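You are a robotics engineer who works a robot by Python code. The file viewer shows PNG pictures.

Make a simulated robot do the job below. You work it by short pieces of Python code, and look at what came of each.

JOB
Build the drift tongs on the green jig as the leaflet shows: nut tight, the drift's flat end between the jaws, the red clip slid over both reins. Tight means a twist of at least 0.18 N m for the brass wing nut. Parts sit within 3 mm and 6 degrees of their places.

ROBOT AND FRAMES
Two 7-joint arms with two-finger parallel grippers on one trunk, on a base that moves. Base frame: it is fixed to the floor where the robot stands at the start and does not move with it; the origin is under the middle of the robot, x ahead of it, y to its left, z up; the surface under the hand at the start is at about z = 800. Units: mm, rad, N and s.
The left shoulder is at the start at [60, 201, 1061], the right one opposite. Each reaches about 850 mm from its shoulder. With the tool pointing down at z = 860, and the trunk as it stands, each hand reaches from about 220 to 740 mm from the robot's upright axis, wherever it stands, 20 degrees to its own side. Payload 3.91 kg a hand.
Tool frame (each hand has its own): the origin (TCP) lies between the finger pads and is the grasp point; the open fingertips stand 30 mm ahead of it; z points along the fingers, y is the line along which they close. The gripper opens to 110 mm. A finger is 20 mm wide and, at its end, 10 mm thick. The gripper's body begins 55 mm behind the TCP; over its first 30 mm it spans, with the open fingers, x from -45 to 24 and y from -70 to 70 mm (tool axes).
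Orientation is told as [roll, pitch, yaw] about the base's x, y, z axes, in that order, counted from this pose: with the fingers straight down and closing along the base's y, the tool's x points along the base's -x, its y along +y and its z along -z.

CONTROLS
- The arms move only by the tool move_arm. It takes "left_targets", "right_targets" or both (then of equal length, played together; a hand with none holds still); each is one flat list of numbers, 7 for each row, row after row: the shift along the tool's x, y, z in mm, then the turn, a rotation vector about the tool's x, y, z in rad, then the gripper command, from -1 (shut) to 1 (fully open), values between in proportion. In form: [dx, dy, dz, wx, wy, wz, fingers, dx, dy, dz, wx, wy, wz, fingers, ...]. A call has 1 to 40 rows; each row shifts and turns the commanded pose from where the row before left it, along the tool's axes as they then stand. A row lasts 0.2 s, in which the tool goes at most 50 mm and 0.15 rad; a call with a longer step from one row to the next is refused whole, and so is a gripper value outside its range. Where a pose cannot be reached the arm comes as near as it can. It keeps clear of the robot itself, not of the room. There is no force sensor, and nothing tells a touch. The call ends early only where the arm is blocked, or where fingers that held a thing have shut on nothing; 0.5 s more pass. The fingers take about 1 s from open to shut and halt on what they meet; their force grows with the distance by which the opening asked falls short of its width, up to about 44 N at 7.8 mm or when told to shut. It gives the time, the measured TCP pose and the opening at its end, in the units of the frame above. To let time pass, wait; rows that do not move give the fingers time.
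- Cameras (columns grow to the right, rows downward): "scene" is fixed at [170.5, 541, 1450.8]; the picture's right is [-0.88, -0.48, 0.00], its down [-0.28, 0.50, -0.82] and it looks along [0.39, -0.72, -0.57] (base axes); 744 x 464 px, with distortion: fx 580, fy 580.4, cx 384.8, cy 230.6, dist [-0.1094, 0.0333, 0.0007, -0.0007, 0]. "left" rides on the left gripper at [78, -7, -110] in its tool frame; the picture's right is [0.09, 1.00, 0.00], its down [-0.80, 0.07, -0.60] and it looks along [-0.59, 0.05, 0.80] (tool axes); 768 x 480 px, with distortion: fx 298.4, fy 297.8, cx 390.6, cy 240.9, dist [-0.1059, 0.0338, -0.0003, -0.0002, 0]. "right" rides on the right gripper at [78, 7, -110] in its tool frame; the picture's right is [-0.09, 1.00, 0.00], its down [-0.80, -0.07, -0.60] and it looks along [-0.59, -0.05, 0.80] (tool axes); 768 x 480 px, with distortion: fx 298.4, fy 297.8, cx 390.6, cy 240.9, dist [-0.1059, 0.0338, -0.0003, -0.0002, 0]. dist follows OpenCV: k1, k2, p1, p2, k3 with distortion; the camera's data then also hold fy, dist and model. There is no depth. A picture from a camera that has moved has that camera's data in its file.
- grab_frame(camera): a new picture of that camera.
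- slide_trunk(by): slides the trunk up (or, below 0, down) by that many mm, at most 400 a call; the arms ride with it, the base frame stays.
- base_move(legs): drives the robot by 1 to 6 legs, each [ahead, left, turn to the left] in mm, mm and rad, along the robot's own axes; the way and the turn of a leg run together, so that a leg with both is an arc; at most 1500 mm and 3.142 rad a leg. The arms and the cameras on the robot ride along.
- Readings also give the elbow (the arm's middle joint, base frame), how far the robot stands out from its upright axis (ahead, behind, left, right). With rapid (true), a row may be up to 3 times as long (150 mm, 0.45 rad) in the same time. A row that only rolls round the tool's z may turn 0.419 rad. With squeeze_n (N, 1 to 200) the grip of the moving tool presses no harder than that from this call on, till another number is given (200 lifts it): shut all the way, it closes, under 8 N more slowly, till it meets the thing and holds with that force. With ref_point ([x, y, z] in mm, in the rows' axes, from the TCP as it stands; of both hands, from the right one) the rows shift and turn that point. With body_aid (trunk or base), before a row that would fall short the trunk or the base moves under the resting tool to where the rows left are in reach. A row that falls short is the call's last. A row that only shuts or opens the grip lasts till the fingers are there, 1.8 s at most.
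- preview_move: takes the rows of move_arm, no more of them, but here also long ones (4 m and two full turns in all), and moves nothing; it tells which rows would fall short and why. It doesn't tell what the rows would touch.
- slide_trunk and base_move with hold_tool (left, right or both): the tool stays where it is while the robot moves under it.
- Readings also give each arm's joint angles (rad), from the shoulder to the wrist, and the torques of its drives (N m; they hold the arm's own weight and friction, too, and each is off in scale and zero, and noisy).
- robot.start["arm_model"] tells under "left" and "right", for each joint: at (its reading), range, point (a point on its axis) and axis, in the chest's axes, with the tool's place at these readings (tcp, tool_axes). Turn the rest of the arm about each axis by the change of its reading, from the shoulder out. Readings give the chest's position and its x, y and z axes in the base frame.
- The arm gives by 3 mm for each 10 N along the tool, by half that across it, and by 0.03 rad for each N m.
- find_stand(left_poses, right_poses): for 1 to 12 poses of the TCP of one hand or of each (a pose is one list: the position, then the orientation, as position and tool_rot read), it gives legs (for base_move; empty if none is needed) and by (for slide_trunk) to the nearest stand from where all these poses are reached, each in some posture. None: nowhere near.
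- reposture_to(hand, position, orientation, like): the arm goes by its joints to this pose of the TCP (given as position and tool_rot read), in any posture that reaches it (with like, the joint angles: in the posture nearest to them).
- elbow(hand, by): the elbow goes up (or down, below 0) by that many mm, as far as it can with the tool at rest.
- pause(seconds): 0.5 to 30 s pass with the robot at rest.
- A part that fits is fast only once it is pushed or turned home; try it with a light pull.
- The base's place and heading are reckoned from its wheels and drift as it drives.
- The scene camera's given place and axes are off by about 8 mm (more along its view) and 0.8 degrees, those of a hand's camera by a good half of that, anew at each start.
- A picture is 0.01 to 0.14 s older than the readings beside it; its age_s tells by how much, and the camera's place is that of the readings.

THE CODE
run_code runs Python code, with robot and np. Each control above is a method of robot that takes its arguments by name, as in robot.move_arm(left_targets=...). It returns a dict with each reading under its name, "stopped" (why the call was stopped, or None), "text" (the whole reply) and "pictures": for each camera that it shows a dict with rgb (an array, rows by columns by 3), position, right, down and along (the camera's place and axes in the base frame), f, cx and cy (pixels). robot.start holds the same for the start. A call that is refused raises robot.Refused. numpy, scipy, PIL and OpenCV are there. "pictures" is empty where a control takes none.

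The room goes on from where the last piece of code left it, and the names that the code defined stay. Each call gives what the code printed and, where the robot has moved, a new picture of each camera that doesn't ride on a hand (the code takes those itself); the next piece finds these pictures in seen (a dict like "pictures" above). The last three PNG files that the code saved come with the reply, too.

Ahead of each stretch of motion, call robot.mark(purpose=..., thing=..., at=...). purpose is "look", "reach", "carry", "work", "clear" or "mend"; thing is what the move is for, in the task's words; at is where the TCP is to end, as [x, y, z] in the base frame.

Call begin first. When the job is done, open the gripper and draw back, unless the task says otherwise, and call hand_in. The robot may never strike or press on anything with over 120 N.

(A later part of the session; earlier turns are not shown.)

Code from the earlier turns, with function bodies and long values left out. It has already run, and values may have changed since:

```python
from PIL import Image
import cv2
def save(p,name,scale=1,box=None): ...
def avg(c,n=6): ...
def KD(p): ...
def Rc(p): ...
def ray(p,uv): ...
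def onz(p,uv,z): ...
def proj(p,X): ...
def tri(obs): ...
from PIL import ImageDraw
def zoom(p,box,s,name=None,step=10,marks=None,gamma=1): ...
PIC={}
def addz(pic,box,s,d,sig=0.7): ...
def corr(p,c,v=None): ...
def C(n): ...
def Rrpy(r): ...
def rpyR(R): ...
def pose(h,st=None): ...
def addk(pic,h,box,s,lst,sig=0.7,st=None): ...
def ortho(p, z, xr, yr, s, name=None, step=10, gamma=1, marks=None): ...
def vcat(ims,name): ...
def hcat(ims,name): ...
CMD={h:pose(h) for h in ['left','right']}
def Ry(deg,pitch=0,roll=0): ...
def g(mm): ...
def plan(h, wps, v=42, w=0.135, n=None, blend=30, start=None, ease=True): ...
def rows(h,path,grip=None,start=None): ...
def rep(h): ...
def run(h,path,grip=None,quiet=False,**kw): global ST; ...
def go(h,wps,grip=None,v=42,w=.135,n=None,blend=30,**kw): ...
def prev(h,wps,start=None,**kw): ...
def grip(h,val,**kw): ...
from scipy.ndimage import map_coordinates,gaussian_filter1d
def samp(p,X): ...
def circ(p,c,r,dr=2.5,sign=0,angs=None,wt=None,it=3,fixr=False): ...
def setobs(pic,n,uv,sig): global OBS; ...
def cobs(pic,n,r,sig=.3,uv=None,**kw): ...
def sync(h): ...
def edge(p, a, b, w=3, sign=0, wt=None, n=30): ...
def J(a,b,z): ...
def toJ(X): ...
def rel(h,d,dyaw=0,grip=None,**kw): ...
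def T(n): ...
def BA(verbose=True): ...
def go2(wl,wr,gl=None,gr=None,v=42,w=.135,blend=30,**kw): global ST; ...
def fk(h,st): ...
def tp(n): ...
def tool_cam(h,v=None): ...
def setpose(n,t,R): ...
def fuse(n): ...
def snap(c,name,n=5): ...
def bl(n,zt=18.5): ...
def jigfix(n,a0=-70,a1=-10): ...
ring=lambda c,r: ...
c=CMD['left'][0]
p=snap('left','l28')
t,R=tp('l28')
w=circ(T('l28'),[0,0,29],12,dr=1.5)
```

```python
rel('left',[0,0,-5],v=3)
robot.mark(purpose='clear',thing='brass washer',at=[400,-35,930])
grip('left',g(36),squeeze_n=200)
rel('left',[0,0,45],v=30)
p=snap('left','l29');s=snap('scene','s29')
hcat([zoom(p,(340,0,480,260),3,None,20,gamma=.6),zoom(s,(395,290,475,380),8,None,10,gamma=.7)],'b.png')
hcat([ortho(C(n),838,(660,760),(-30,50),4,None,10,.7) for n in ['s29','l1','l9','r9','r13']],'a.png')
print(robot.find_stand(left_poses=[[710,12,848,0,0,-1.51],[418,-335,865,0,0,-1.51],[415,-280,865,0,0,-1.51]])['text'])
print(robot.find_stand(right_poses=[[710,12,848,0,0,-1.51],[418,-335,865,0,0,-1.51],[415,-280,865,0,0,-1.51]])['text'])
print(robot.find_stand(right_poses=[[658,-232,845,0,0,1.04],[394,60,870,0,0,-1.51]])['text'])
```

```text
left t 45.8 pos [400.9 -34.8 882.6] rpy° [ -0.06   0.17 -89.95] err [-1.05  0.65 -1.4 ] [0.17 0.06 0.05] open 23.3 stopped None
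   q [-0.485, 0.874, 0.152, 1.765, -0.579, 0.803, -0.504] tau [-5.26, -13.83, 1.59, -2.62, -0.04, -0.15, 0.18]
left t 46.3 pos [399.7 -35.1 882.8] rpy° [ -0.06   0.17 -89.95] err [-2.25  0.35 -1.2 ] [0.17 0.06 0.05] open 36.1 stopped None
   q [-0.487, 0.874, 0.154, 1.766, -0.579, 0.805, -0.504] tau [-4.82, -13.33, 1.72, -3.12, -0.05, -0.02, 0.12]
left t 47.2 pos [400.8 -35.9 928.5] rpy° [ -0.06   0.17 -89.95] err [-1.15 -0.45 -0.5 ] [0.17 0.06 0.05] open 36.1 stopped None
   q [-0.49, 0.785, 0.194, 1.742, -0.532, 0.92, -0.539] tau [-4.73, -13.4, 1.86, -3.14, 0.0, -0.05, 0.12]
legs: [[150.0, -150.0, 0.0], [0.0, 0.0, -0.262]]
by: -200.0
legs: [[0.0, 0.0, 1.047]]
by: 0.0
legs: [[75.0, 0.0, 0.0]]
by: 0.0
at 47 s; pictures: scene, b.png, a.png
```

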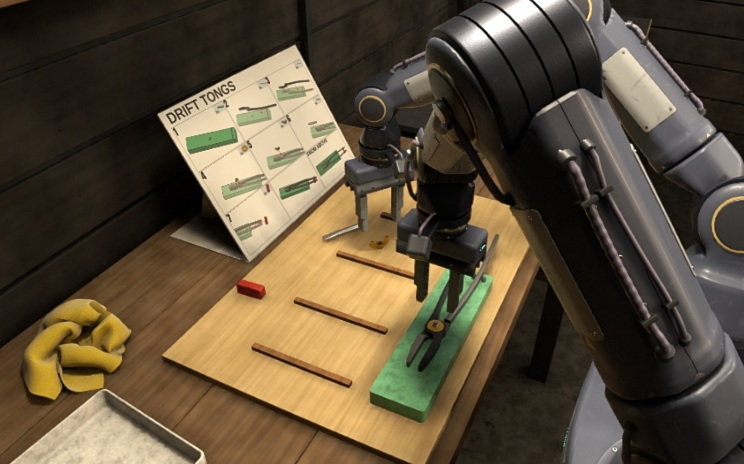

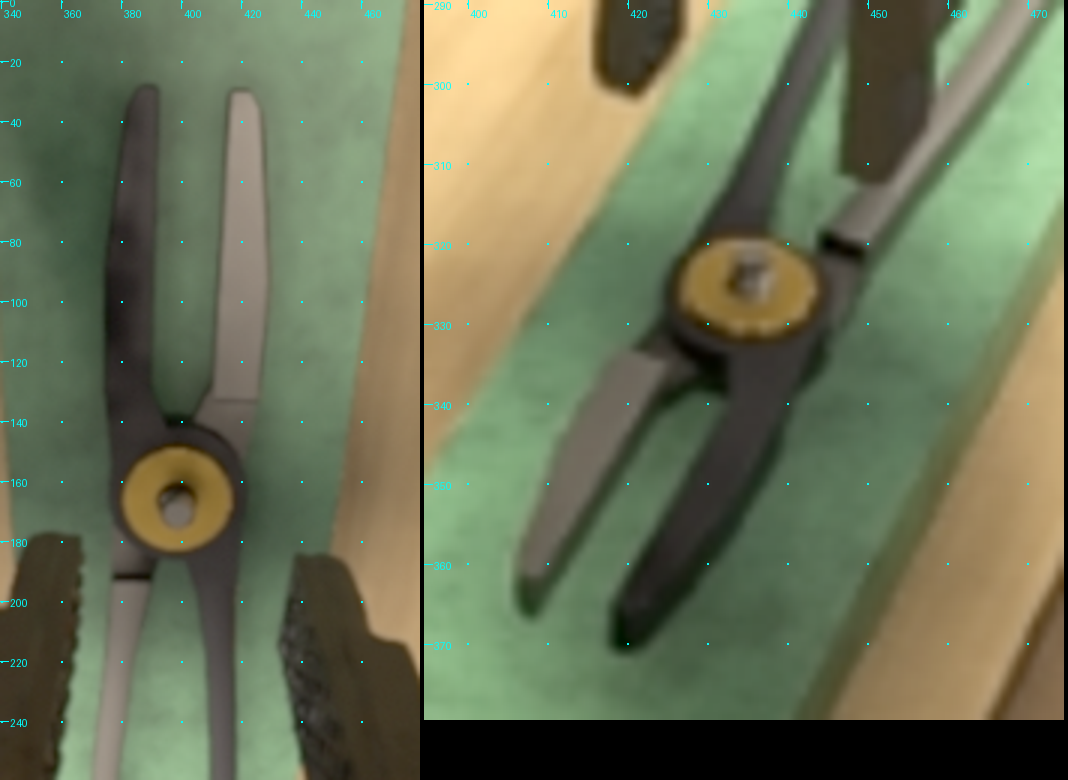

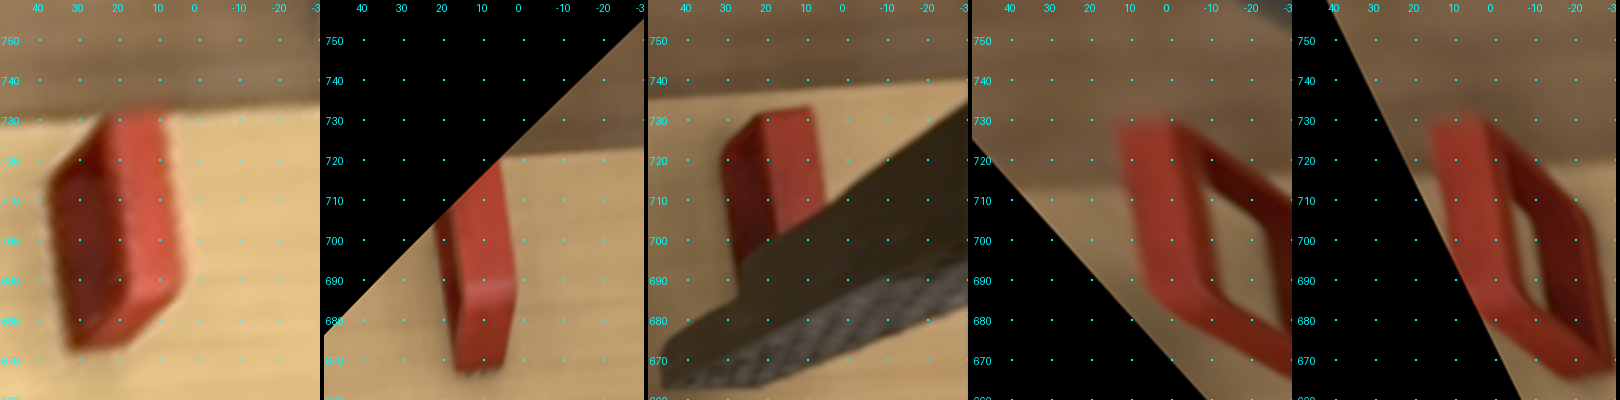

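```python
def around(n,X,half,s,step=10,gamma=.7,marks=None):
    p=C(n);a,b=np.round(proj(p,X)).astype(int);return zoom(p,(a-half,b-half,a+half,b+half),s,None,step,gamma=gamma,marks=None if marks is None else proj(p,np.array(marks)))
def plane(p,o,ex,ey,xr,yr,s,name=None,step=5,gamma=.7):
    xs=np.arange(xr[0],xr[1],1/s)+.5/s;ys=np.arange(yr[1],yr[0],-1/s)-.5/s
    Xg=np.array(o,float)+xs[None,:,None]*np.array(ex,float)+ys[:,None,None]*np.array(ey,float)
    uv=proj(p,Xg.reshape(-1,3)).reshape(*Xg.shape[:2],2).astype(np.float32)
    rgb=(255*(p['rgb']/255.)**gamma).astype(np.uint8)
    im=Image.fromarray(cv2.remap(rgb,uv[...,0],uv[...,1],cv2.INTER_CUBIC))
    if step:
        d=ImageDraw.Draw(im)
        gx=range(int(-(-xr[0]//step)*step),int(xr[1]),step); gy=range(int(-(-yr[0]//step)*step),int(yr[1]),step)
        for y in gy:
            d.text((2,(yr[1]-y)*s-5),str(y),fill='cyan')
            for x in gx: d.rectangle([(x-xr[0])*s-1,(yr[1]-y)*s-1,(x-xr[0])*s,(yr[1]-y)*s],fill='cyan')
        for x in gx: d.text(((x-xr[0])*s-6,2),str(x),fill='cyan')
    if name: im.save(name)
    return im
def dirv(d): return np.array([np.cos(np.radians(d)),np.sin(np.radians(d)),0])
Z=np.array([0,0,1.])
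ims=[plane(C(n),[593.3,-209.1,815],dirv(58.5),Z,(-26,26),(-10,28),10) for n in ['r22','r21','l4','s29','left0','r17']]
vcat([hcat(ims[:3],None),hcat(ims[3:],None)],'a.png')
hcat([plane(C(n),[593.3,-209.1,823],dirv(58.5),dirv(148.5),(-26,26),(-18,18),10) for n in ['r22','r21','r9']],'b.png')
```

```text
at 47 s; pictures: a.png, b.png
```

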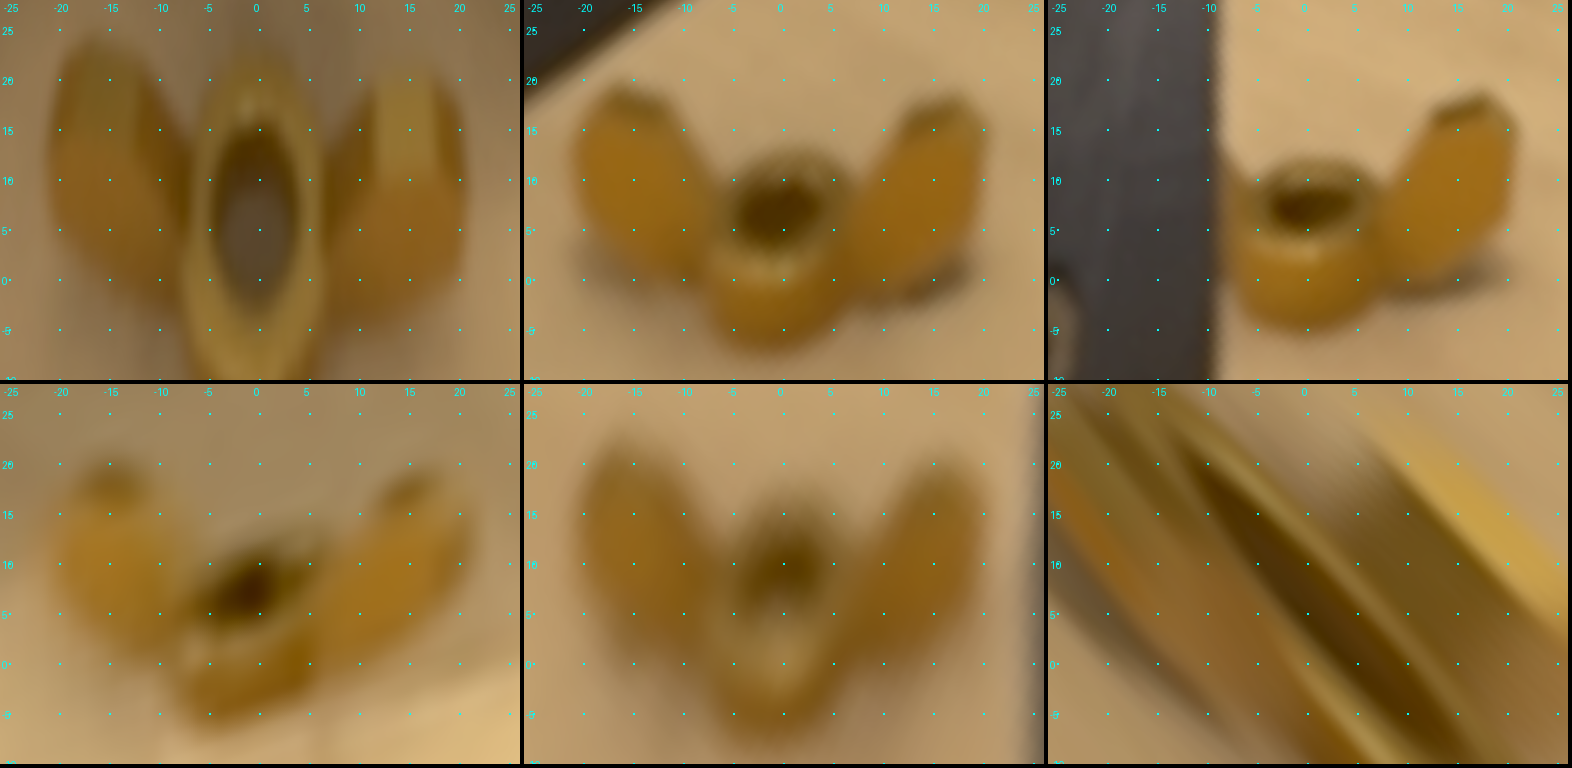

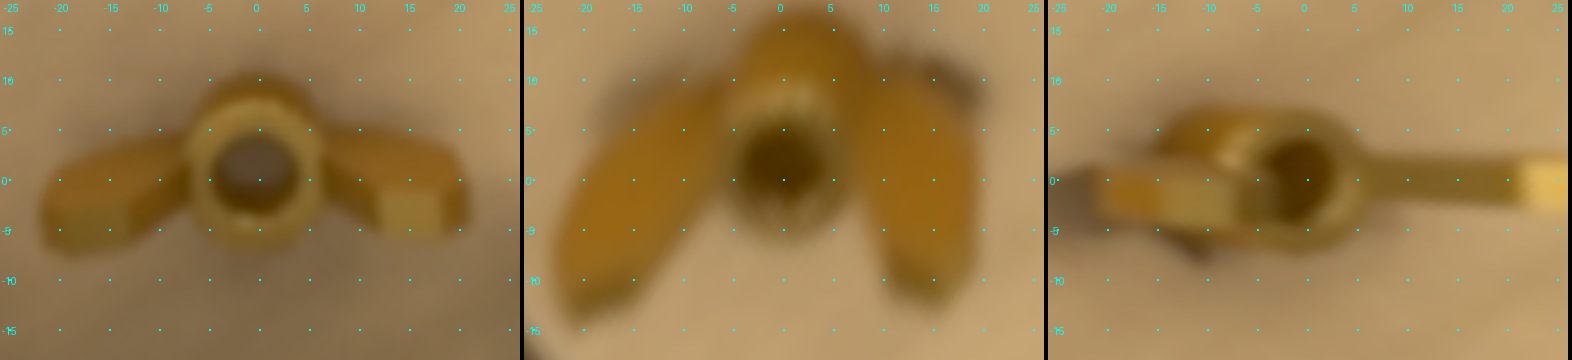

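```python
robot.mark(purpose='reach',thing='brass wing nut (right hand); the left hand draws clear',at=[593,-209,847])
go2([((450,240,915),Ry(-33))],[((593,-209.2,858),Ry(-28.8))],None,None,v=36)
r=snap('right','r30');p=snap('left','l30');t,R=tp('r30');print(t)
def nutview(n,zt,s=12): return plane(T(n),[0,0,zt],[0,1,0],[1,0,0],(-32,32),(-20,20),s,gamma=.6)
hcat([nutview('r30',t[2]-822),nutview('r30',t[2]-831.5)],'a.png');save(p,'b.png',1.5)
```

```text
left t 50.4 pos [448.  240.2 913.4] rpy° [ -0.06   0.   -32.72] err [-2.   0.2 -1.6] [-0.05  0.03  0.28] open 36.1 stopped None
   q [-0.058, 0.525, -0.127, 1.848, -0.405, 0.794, -0.335] tau [-5.03, -11.81, 1.14, -3.44, -0.03, -0.01, 0.13]
right t 50.4 pos [ 592.5 -208.8  858.6] rpy° [  0.11  -0.11 -28.71] err [-0.5  0.4  0.6] [ 0.05 -0.16  0.09] open 55.8 stopped None
   q [0.009, 0.963, 0.0, 1.241, -0.428, 0.97, 0.74] tau [-6.38, -17.82, 2.04, -4.83, 0.0, -0.02, 0.06]
[ 593.11 -209.07  858.38]
at 50 s; pictures: scene, a.png, b.png
```

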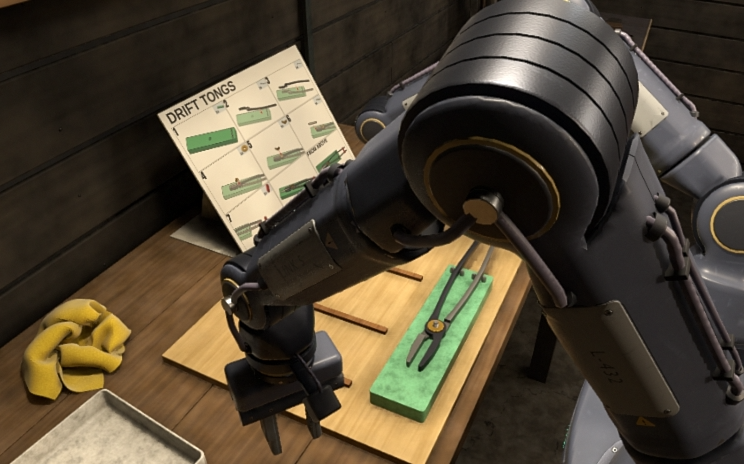

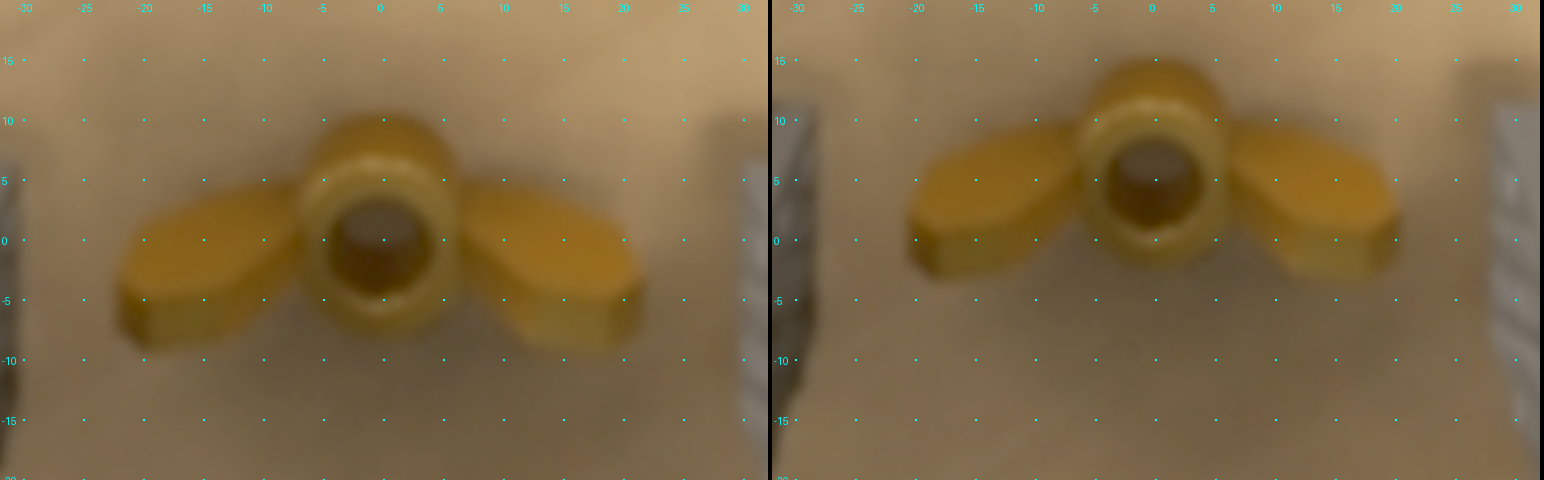

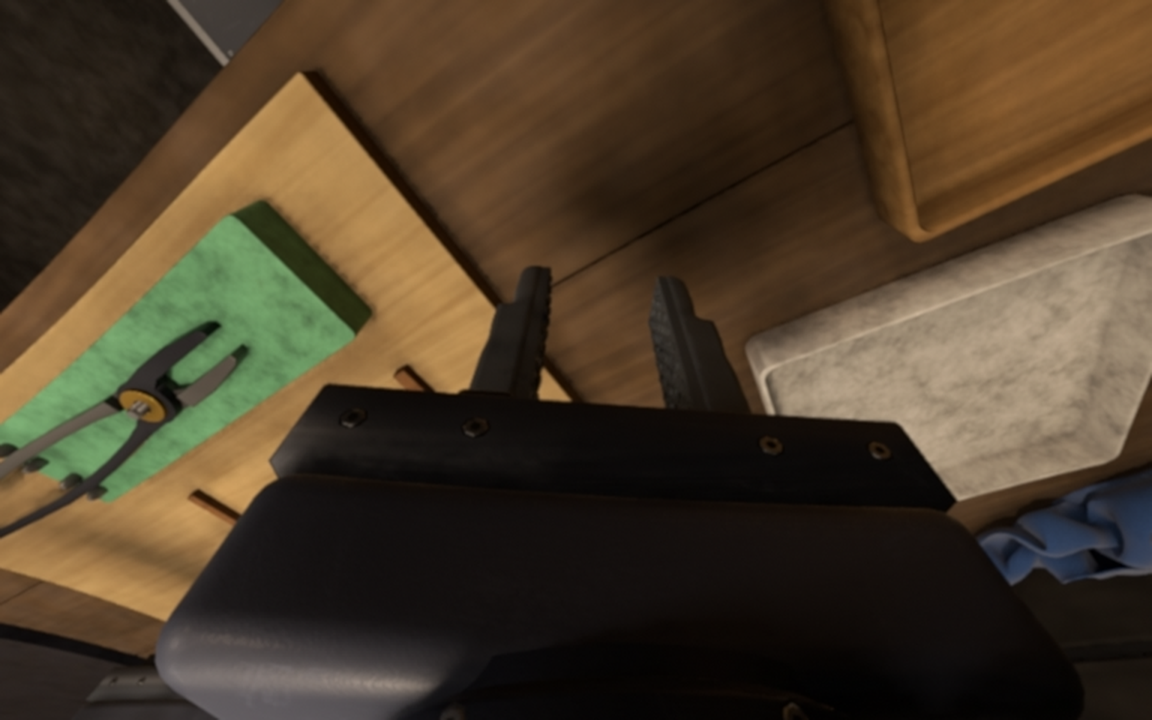

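```python
rel('right',R@[-.6,-.3,0]+[0,0,-11.8],v=6)
r=snap('right','r31')
grip('right',-1,squeeze_n=15)
r=snap('right','r32');t,R=tp('r32');print(t)
hcat([nutview('r31',t[2]-822),nutview('r32',t[2]-822)],'a.png')
def pv(h,path):
    r=robot.preview_move(**{h+'_targets':rows(h,path)});print(r['text']);return r
c=CMD['right'][0];S=np.array([400,-35.3,905.])
for y0 in [150,180,210,240]:
    path=[(c+[0,0,60],Ry(-28.8))]+[(c+[0,0,60]+(S-c-[0,0,60])*k,Ry(-28.8+(y0+28.8)*k)) for k in [.25,.5,.75,1]]+[(S-[0,0,15],Ry(y0-a)) for a in [0,90,180,240,300,330,360]]
    print(y0);x=pv('right',path)
print(x.keys())
```

```text
right t 51.0 pos [ 593.3 -207.7  847.2] rpy° [  0.11  -0.11 -28.71] err [-0.08  2.05  1.  ] [ 0.05 -0.16  0.09] open 55.8 stopped None
   q [0.014, 0.988, -0.003, 1.234, -0.429, 0.953, 0.74] tau [-6.3, -18.33, 1.93, -4.83, -0.05, -0.08, 0.1]
right t 52.7 pos [ 593.6 -208.   847.3] rpy° [  0.11   0.11 -28.71] err [0.22 1.75 1.1 ] [0.16 0.05 0.09] open 40.5 stopped None
   q [0.014, 0.991, -0.003, 1.227, -0.428, 0.962, 0.738] tau [-6.23, -17.68, 2.09, -4.8, 0.1, 0.02, 0.04]
[ 593.84 -208.51  847.13]
150
right hand would fall short: row 12 (row 12: the arm would meet the other arm; short by 0.0 mm and 0.157 rad; another posture of the arm reaches the last pose; with body_aid the robot looks for a place from which the rows are in reach)
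180
every row is in reach
210
every row is in reach
240
every row is in reach
dict_keys(['stopped', 'text', 'every row is in reach', 'pictures'])
at 53 s; pictures: scene, a.png
```

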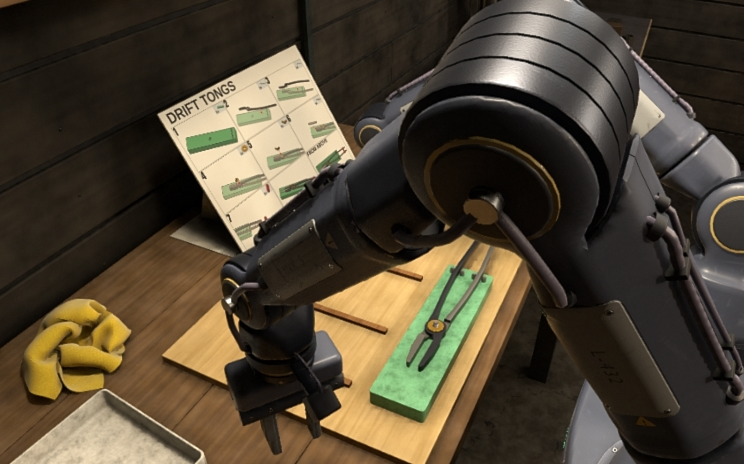

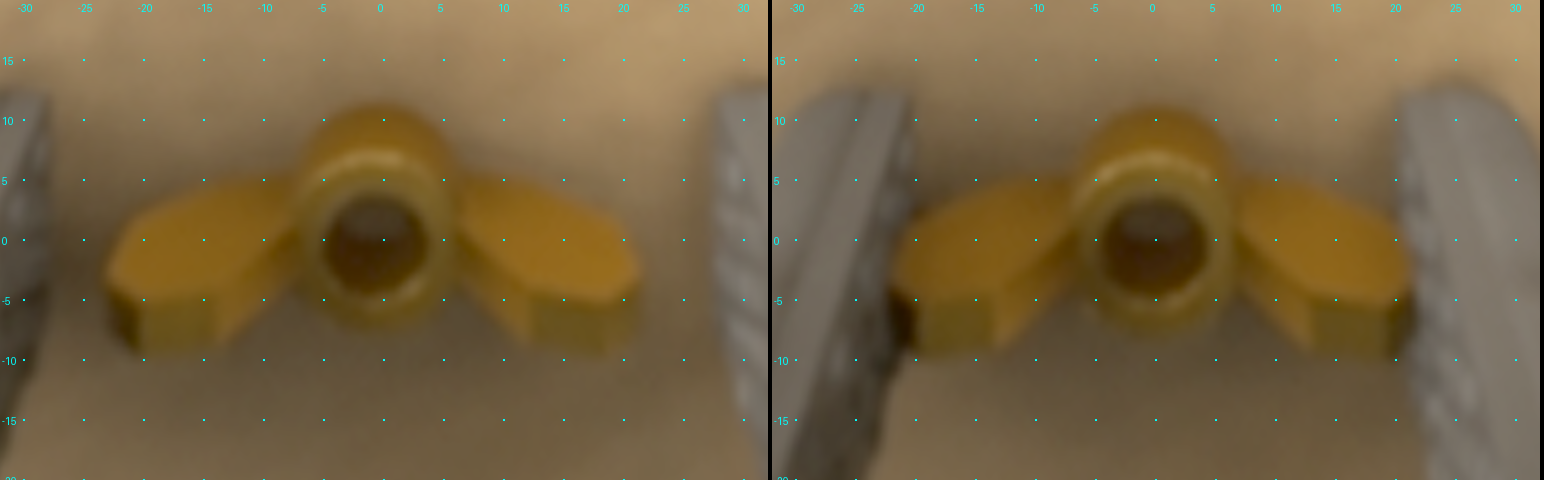

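```python
robot.mark(purpose='carry',thing='brass wing nut',at=[400,-35,893])
c=CMD['right'][0];a=c+[0,0,75];S=np.array([400,-35.3,921.])
wps=[(a,Ry(-15)),((a+S)/2,Ry(107)),(S,Ry(230))]
print(len(plan('right',wps,25,.147)))
go('right',wps,v=25,w=.147)
r=snap('right','r33');p=snap('left','l33');s=snap('scene','s33');t,R=tp('r33');print(t)
hcat([nutview('r33',25.1),nutview('r33',t[2]-861)],'a.png')
hcat([around('l33',[400,-35,870],45,8),around('s33',[400,-35,870],45,8)],'b.png')
print(circ(r,[400,-35.3,861],3.06,sign=-1,dr=2),circ(r,[400,-35.3,854],12,sign=-1,dr=2,wt=[1,.5,-1]))
print(circ(T('r33'),[0,0,25.1],4.2,dr=1.5))
```

```text
34
right t 60.6 pos [400.7 -35.  921.3] rpy° [   0.23    0.06 -130.23] err [0.7 0.3 0.3] [-0.1  -0.21 -0.23] open 40.5 stopped None
   q [0.15, 0.887, 0.878, 1.888, -1.059, 1.175, -2.712] tau [-5.62, -12.76, 4.49, -2.96, -0.08, -0.1, 0.06]
[400.17 -34.87 920.57]
(array([399.69, -36.48, 861.  ]), np.float64(6.13), 0.65) (array([400.81, -34.73, 854.  ]), np.float64(11.97), 0.28)
(array([-0.55,  0.13, 25.1 ]), np.float64(4.24), 0.53)
at 61 s; pictures: scene, a.png, b.png
```

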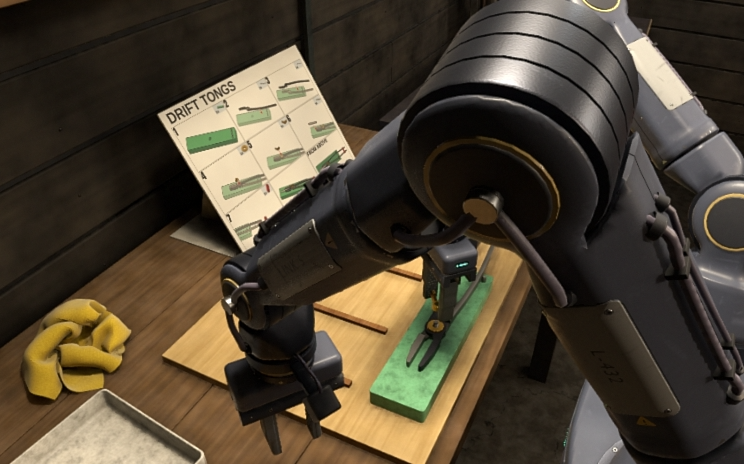

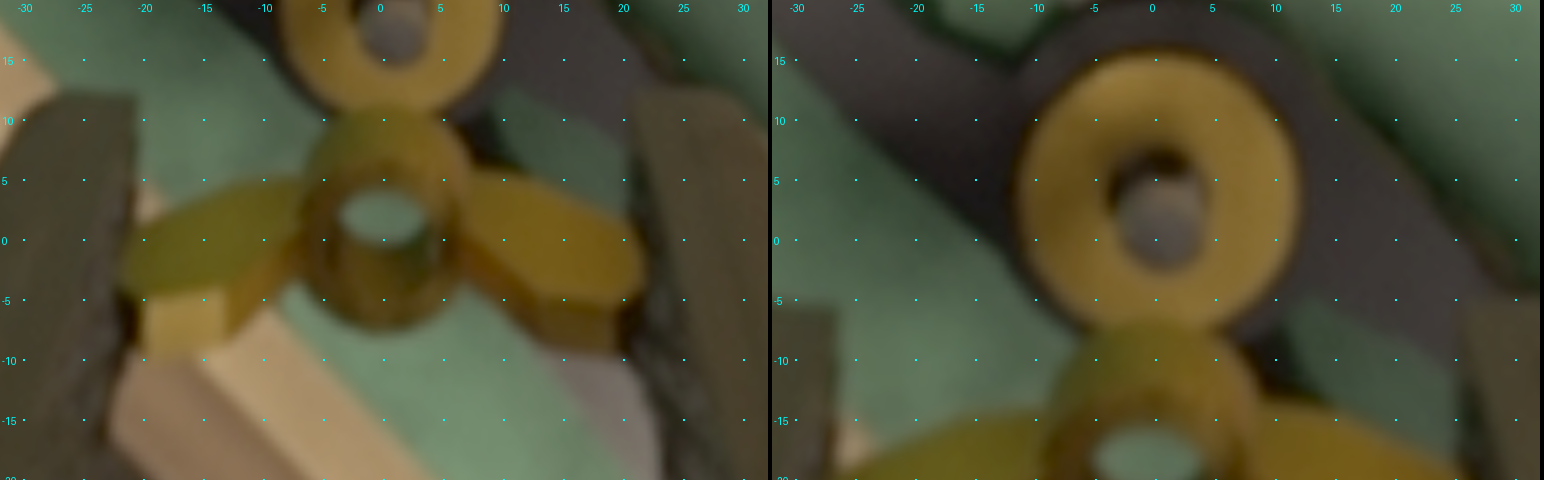

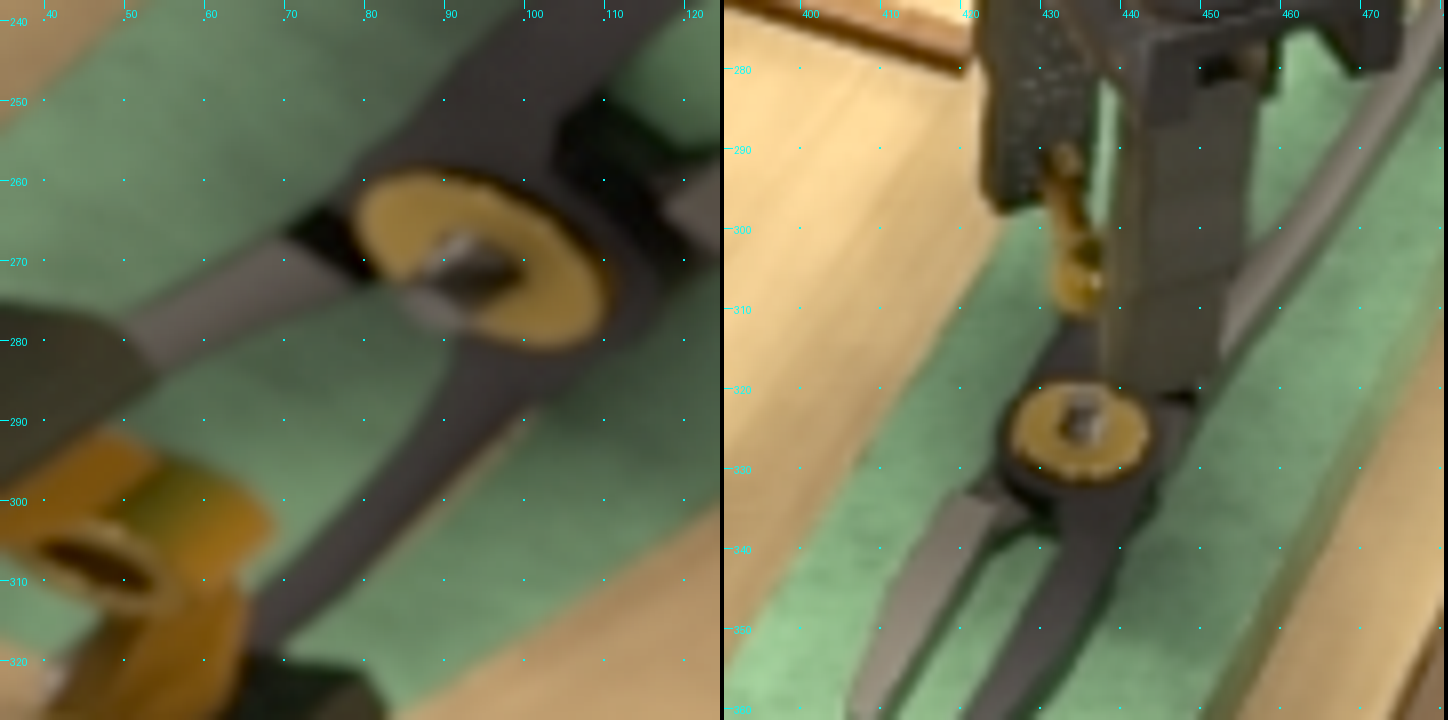

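```python
def wash(n):
    t,R=tp(n);c0=R.T@(np.array([400.3,-35,854])-t)
    w=circ(T(n),c0,12,dr=2,sign=-1,wt=[1,.5,-1],angs=np.r_[-75:76:5]);return w
print(wash('r33'))
rel('right',R@[.6,.8,0]+[0,0,-25],v=9)
r=snap('right','r34');p=snap('left','l34');s=snap('scene','s34');t,R=tp('r34');print(t,wash('r34'))
hcat([nutview('r34',25.1),nutview('r34',t[2]-854)],'a.png')
hcat([around('l34',[400,-35,865],35,10),around('s34',[400,-35,870],35,10)],'b.png')
```

```text
(array([ 0.72,  0.13, 66.57]), np.float64(11.82), 0.05)
right t 61.8 pos [400.1 -34.  896.4] rpy° [   0.23   -0.06 -130.12] err [-0.9   1.36  0.4 ] [-0.19 -0.14 -0.12] open 40.5 stopped None
   q [0.155, 0.937, 0.85, 1.897, -1.121, 1.143, -2.683] tau [-4.61, -13.4, 4.95, -2.73, -0.05, -0.13, 0.03]
[400.53 -34.31 896.4 ] (array([ 0.15, -0.22, 42.4 ]), np.float64(11.64), 0.23)
at 62 s; pictures: scene, a.png, b.png
```

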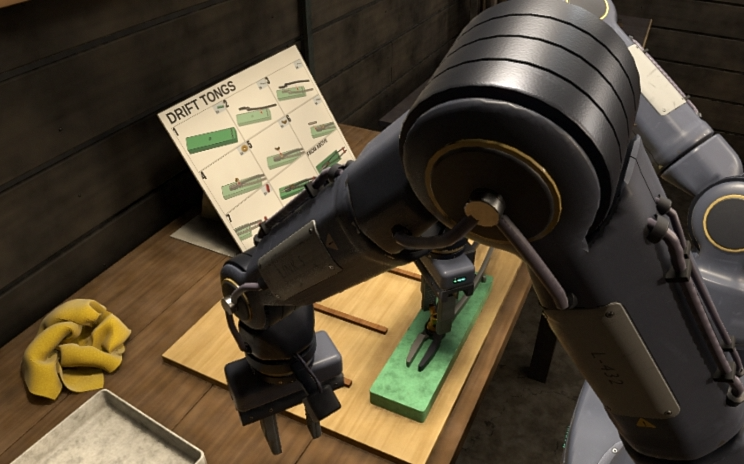

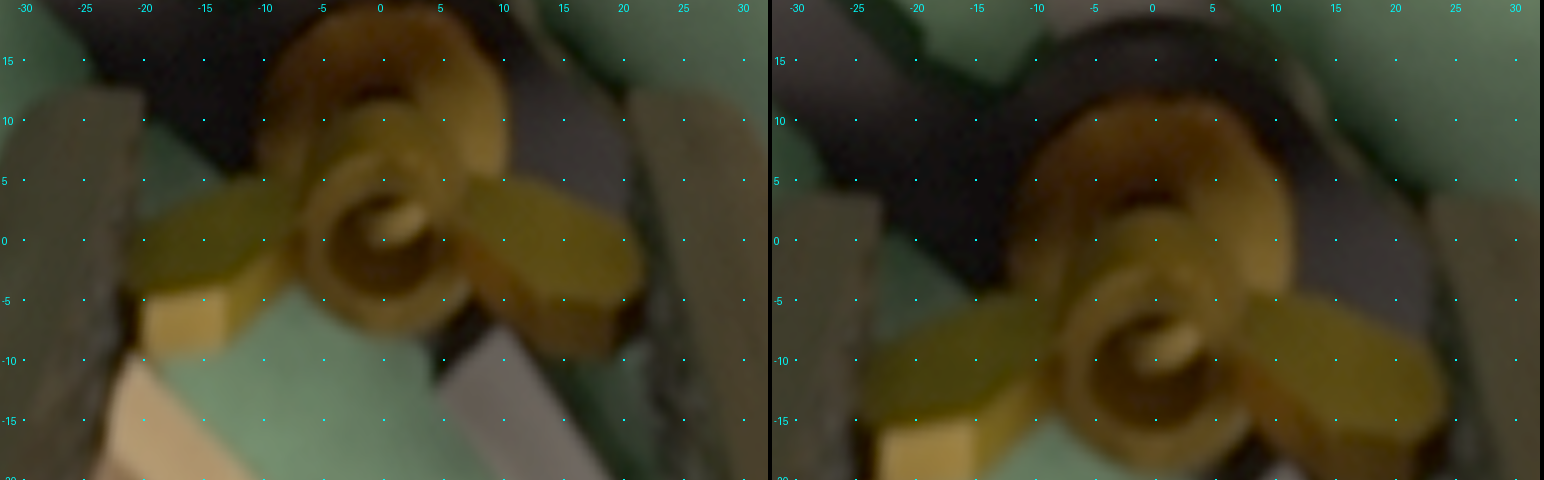

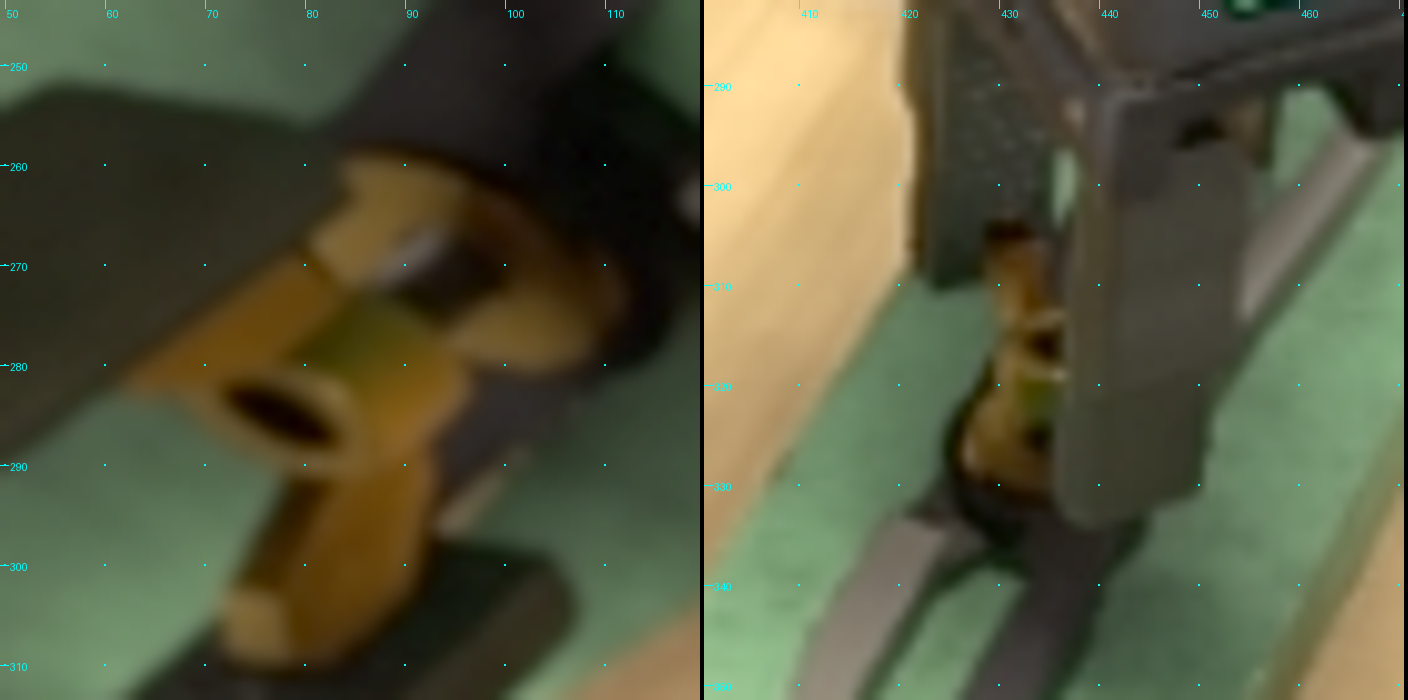

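```python
rel('right',R@[0,.3,0]+[0,0,-6],v=2.5)
def look(k,show=True):
    r=snap('right','r%d'%k);p=snap('left','l%d'%k);s=snap('scene','s%d'%k);t,R=tp('r%d'%k);print('tcp',t,'washer',wash('r%d'%k))
    if show:
        vcat([hcat([nutview('r%d'%k,25.1,11),nutview('r%d'%k,t[2]-854,11)],None),hcat([zoom(p,(55,245,125,315),10,None,10,gamma=.7),zoom(s,(400,290,470,360),10,None,10,gamma=.7)],None)],'a.png')
    return t,R
t,R=look(35)
for z in [854,861,864,868,872]: print(z,proj(C('l35'),[400.2,-35.2,z]))
```

```text
right t 62.8 pos [400.2 -35.2 892. ] rpy° [   0.34   -0.06 -130.12] err [-1.03  0.35  2.  ] [-0.27 -0.23 -0.12] open 40.5 stopped None
   q [0.154, 0.946, 0.841, 1.899, -1.131, 1.134, -2.679] tau [-4.13, -12.17, 4.15, -3.23, -0.54, -0.53, 0.0]
tcp [400.83 -34.93 892.04] washer (array([-0.05, -0.25, 38.04]), np.float64(12.14), 0.3)
854 [ 95.65 270.48]
861 [ 89.06 275.95]
864 [ 86.13 278.38]
868 [ 82.11 281.69]
872 [ 77.95 285.09]
at 63 s; pictures: scene, a.png
```

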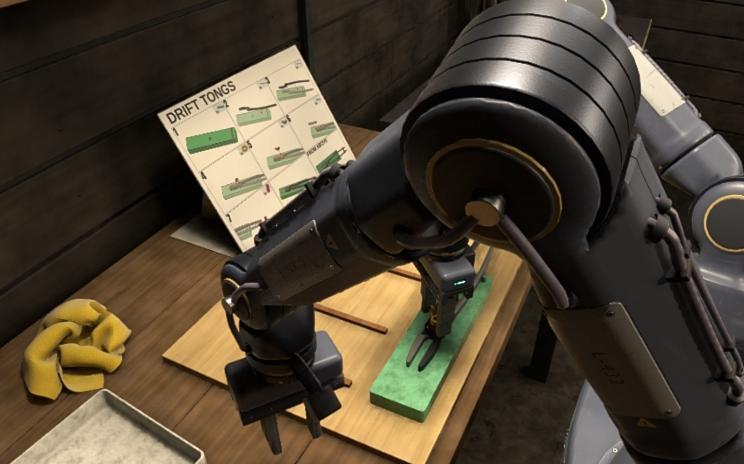

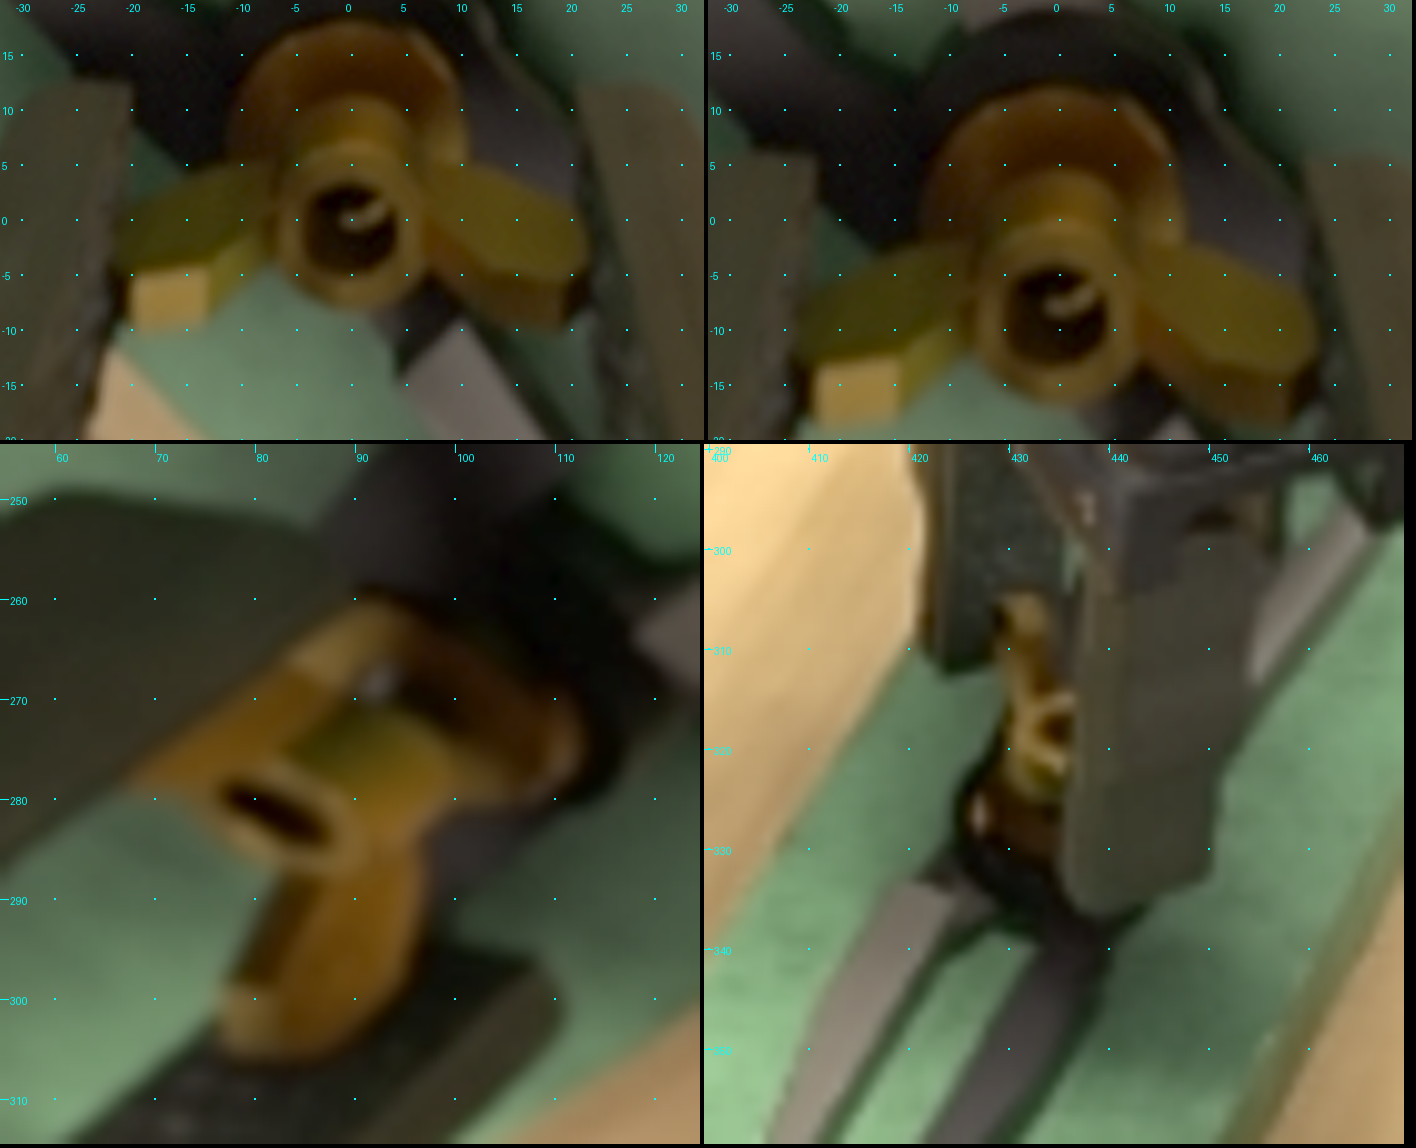

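```python
robot.mark(purpose='work',thing='brass wing nut',at=[400,-35,886])
YAW=230.
def turn(d,dxyz=(0,0,0),step=17,grip=None,**kw):
    # roll about the upright axis; the shift is made in the small first and last rows
    global YAW
    c=CMD['right'][0].copy();sg=np.sign(d);D=abs(d);dxyz=np.array(dxyz,float)
    if D<=16 or step<=8:
        n=max(1,int(np.ceil(D/min(step,8))));st=[D/n]*n;fr=np.arange(1,n+1)/n
    else:
        n=int(np.ceil((D-16)/step));st=[8]+[(D-16)/n]*n+[8];fr=[.5]*(n+1)+[1]
    path=[(c+dxyz*f,Ry(YAW+sg*a)) for a,f in zip(np.cumsum(st),fr)]
    run('right',path,grip,**kw);YAW+=d
def nutz(n):
    p=C(n);G=cv2.GaussianBlur(p['rgb'][...,0].astype(np.float32),(0,0),.5)
    a=np.linspace(0,2*np.pi,24,endpoint=False);D=np.c_[np.cos(a),np.sin(a),0*a];best=[]
    for z in np.arange(859,874,.05):
        for dx in np.arange(-1.5,1.6,.25):
            c=np.array([400.2+dx,-35.2,z]);f=lambda r:map_coordinates(G,proj(p,c+D*r).T[::-1],order=1).mean()
            best.append((f(5.6)-f(2.8),round(z,2),dx))
    return max(best)
turn(-180,(-.7,.3,-.6))
t,R=look(36)
for n in ['l34','l35','l36']: print(n,nutz(n),tp(n)[0])
```

```text
right t 65.6 pos [399.7 -36.4 889.9] rpy° [-0.17  0.17 50.08] err [-0.83 -1.15  0.5 ] [-0.24 -0.02  0.08] open 40.5 stopped None
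   q [-0.255, 0.756, 0.267, 1.902, -0.719, 0.813, 0.176] tau [-5.27, -12.84, 3.04, -3.92, 0.05, -0.83, 0.09]
tcp [400.28 -36.08 890.59] washer (array([-0.54,  0.31, 36.58]), np.float64(12.09), 0.18)
l34 (np.float32(46.747307), np.float64(872.1), np.float64(0.25)) [448.41 240.12 913.87]
l35 (np.float32(45.655205), np.float64(867.8), np.float64(0.0)) [448.2  239.93 913.77]
l36 (np.float32(57.071407), np.float64(867.25), np.float64(0.0)) [448.04 240.38 913.36]
at 66 s; pictures: scene, a.png
```

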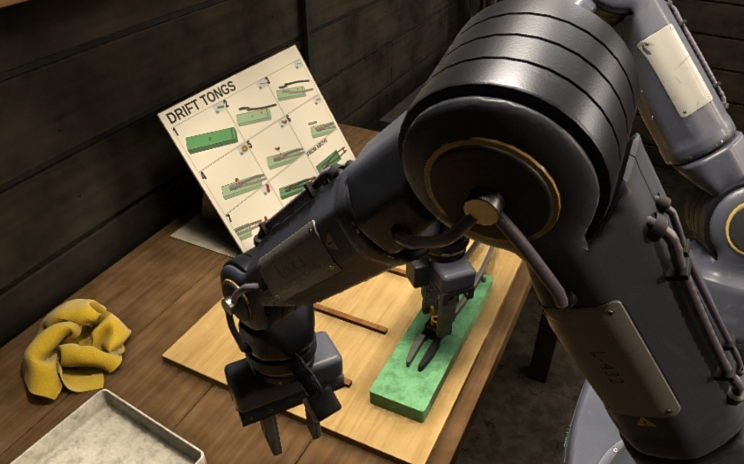

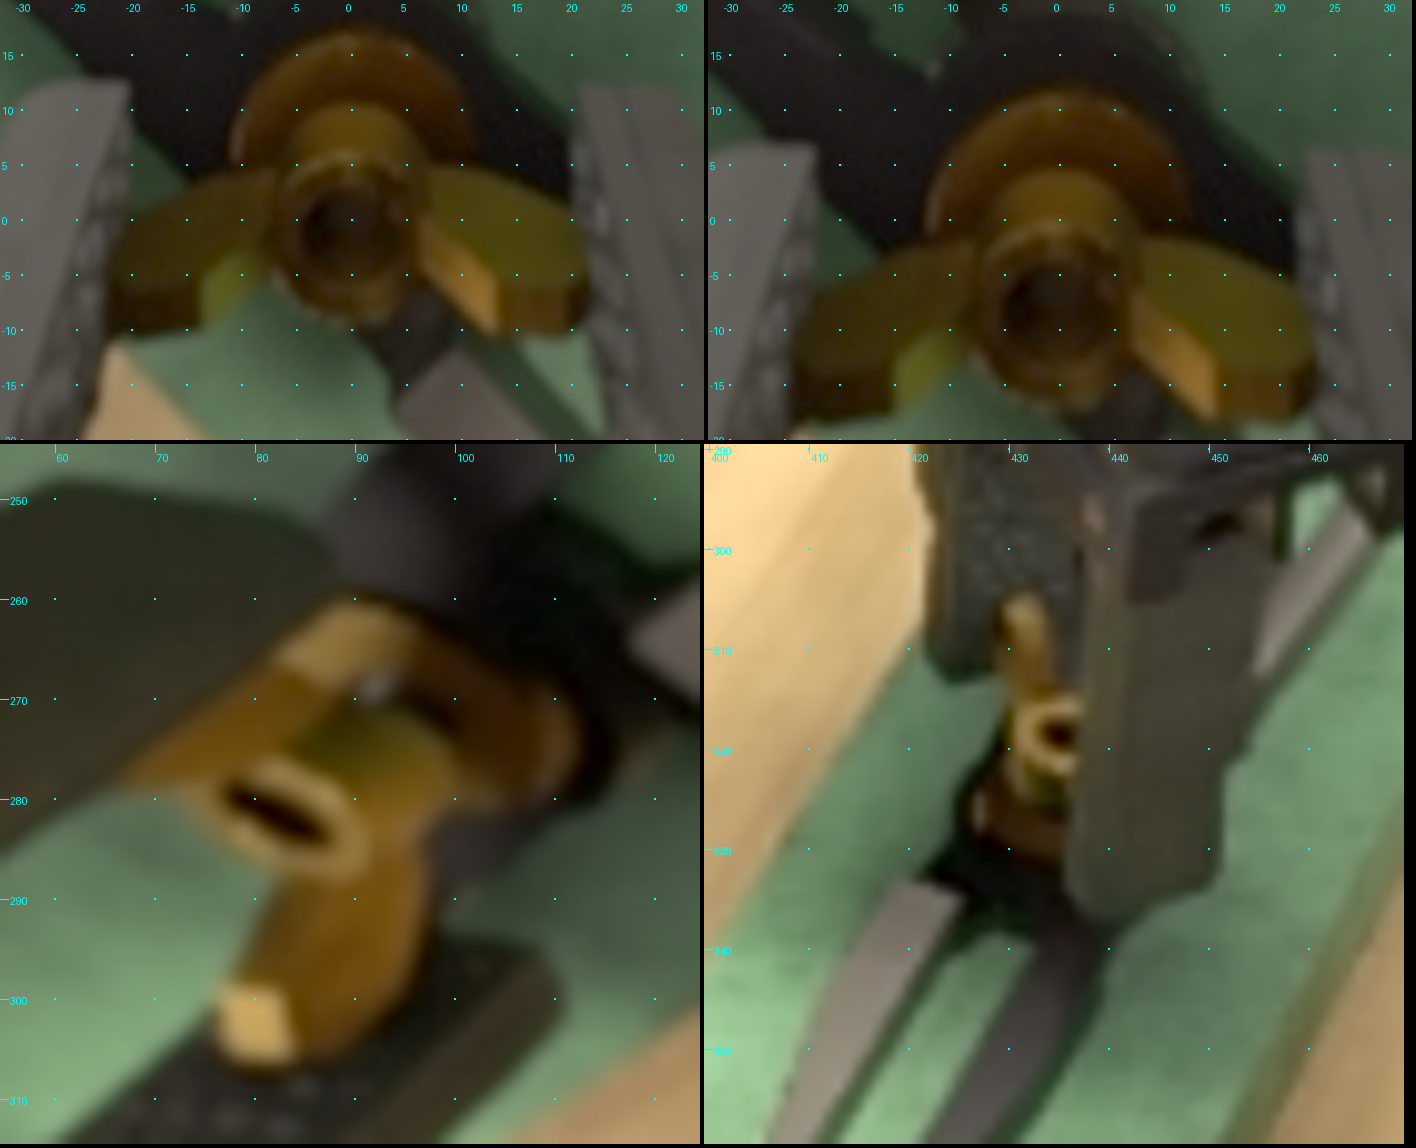

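```python
def lshift(n,ref='l35',box=(122,205,175,265)):
    a=cv2.cvtColor(PIC[ref][1]['rgb'],cv2.COLOR_RGB2GRAY).astype(np.float32)[box[1]:box[3],box[0]:box[2]]
    b=cv2.cvtColor(PIC[n][1]['rgb'],cv2.COLOR_RGB2GRAY).astype(np.float32)
    W=np.float32([[1,0,box[0]],[0,1,box[1]]])
    cc,W=cv2.findTransformECC(a,b,W,cv2.MOTION_TRANSLATION,(3,100,1e-6),None,1);return W[:,2]-box[:2]
def nutz(n):
    p=C('l35');sh=lshift(n);G=cv2.GaussianBlur(PIC[n][1]['rgb'][...,0].astype(np.float32),(0,0),.5)
    a=np.linspace(0,2*np.pi,24,endpoint=False);D=np.c_[np.cos(a),np.sin(a),0*a]
    zz,xx=np.meshgrid(np.arange(859,874,.05),np.arange(-1.5,1.6,.1),indexing='ij');cs=np.c_[400.2+xx.ravel(),np.full(xx.size,-35.2),zz.ravel()]
    f=lambda r:map_coordinates(G,(proj(p,(cs[:,None]+D*r).reshape(-1,3))+sh).T[::-1],order=1).reshape(-1,24).mean(1)
    sc=f(5.6)-f(2.8);i=sc.argmax();return cs[i],round(float(sc[i])),sh
turn(-180,(0,0,-1.5))
t,R=look(37)
for n in ['l34','l35','l36','l37']: print(n,nutz(n))
```

```text
right t 68.3 pos [401.4 -34.7 889.4] rpy° [   0.      0.23 -130.46] err [0.87 0.55 1.5 ] [ 0.17 -0.15 -0.46] open 40.5 stopped None
   q [-0.834, 0.803, -0.487, 1.904, 0.051, 0.649, 2.686] tau [-4.32, -10.32, -0.29, -3.56, 0.17, -0.44, 0.12]
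tcp [401.14 -34.51 889.25] washer (array([ 0.77,  0.08, 35.25]), np.float64(11.62), 0.26)
l34 (array([400.5, -35.2, 872. ]), 47, array([-0.49, -0.23]))
l35 (array([400.3, -35.2, 867.8]), 46, array([0., 0.]))
l36 (array([400.2, -35.2, 867.4]), 57, array([-0.3 ,  0.57]))
l37 (array([399.9 , -35.2 , 866.65]), 59, array([-0.38,  0.86]))
at 68 s; pictures: scene, a.png
```

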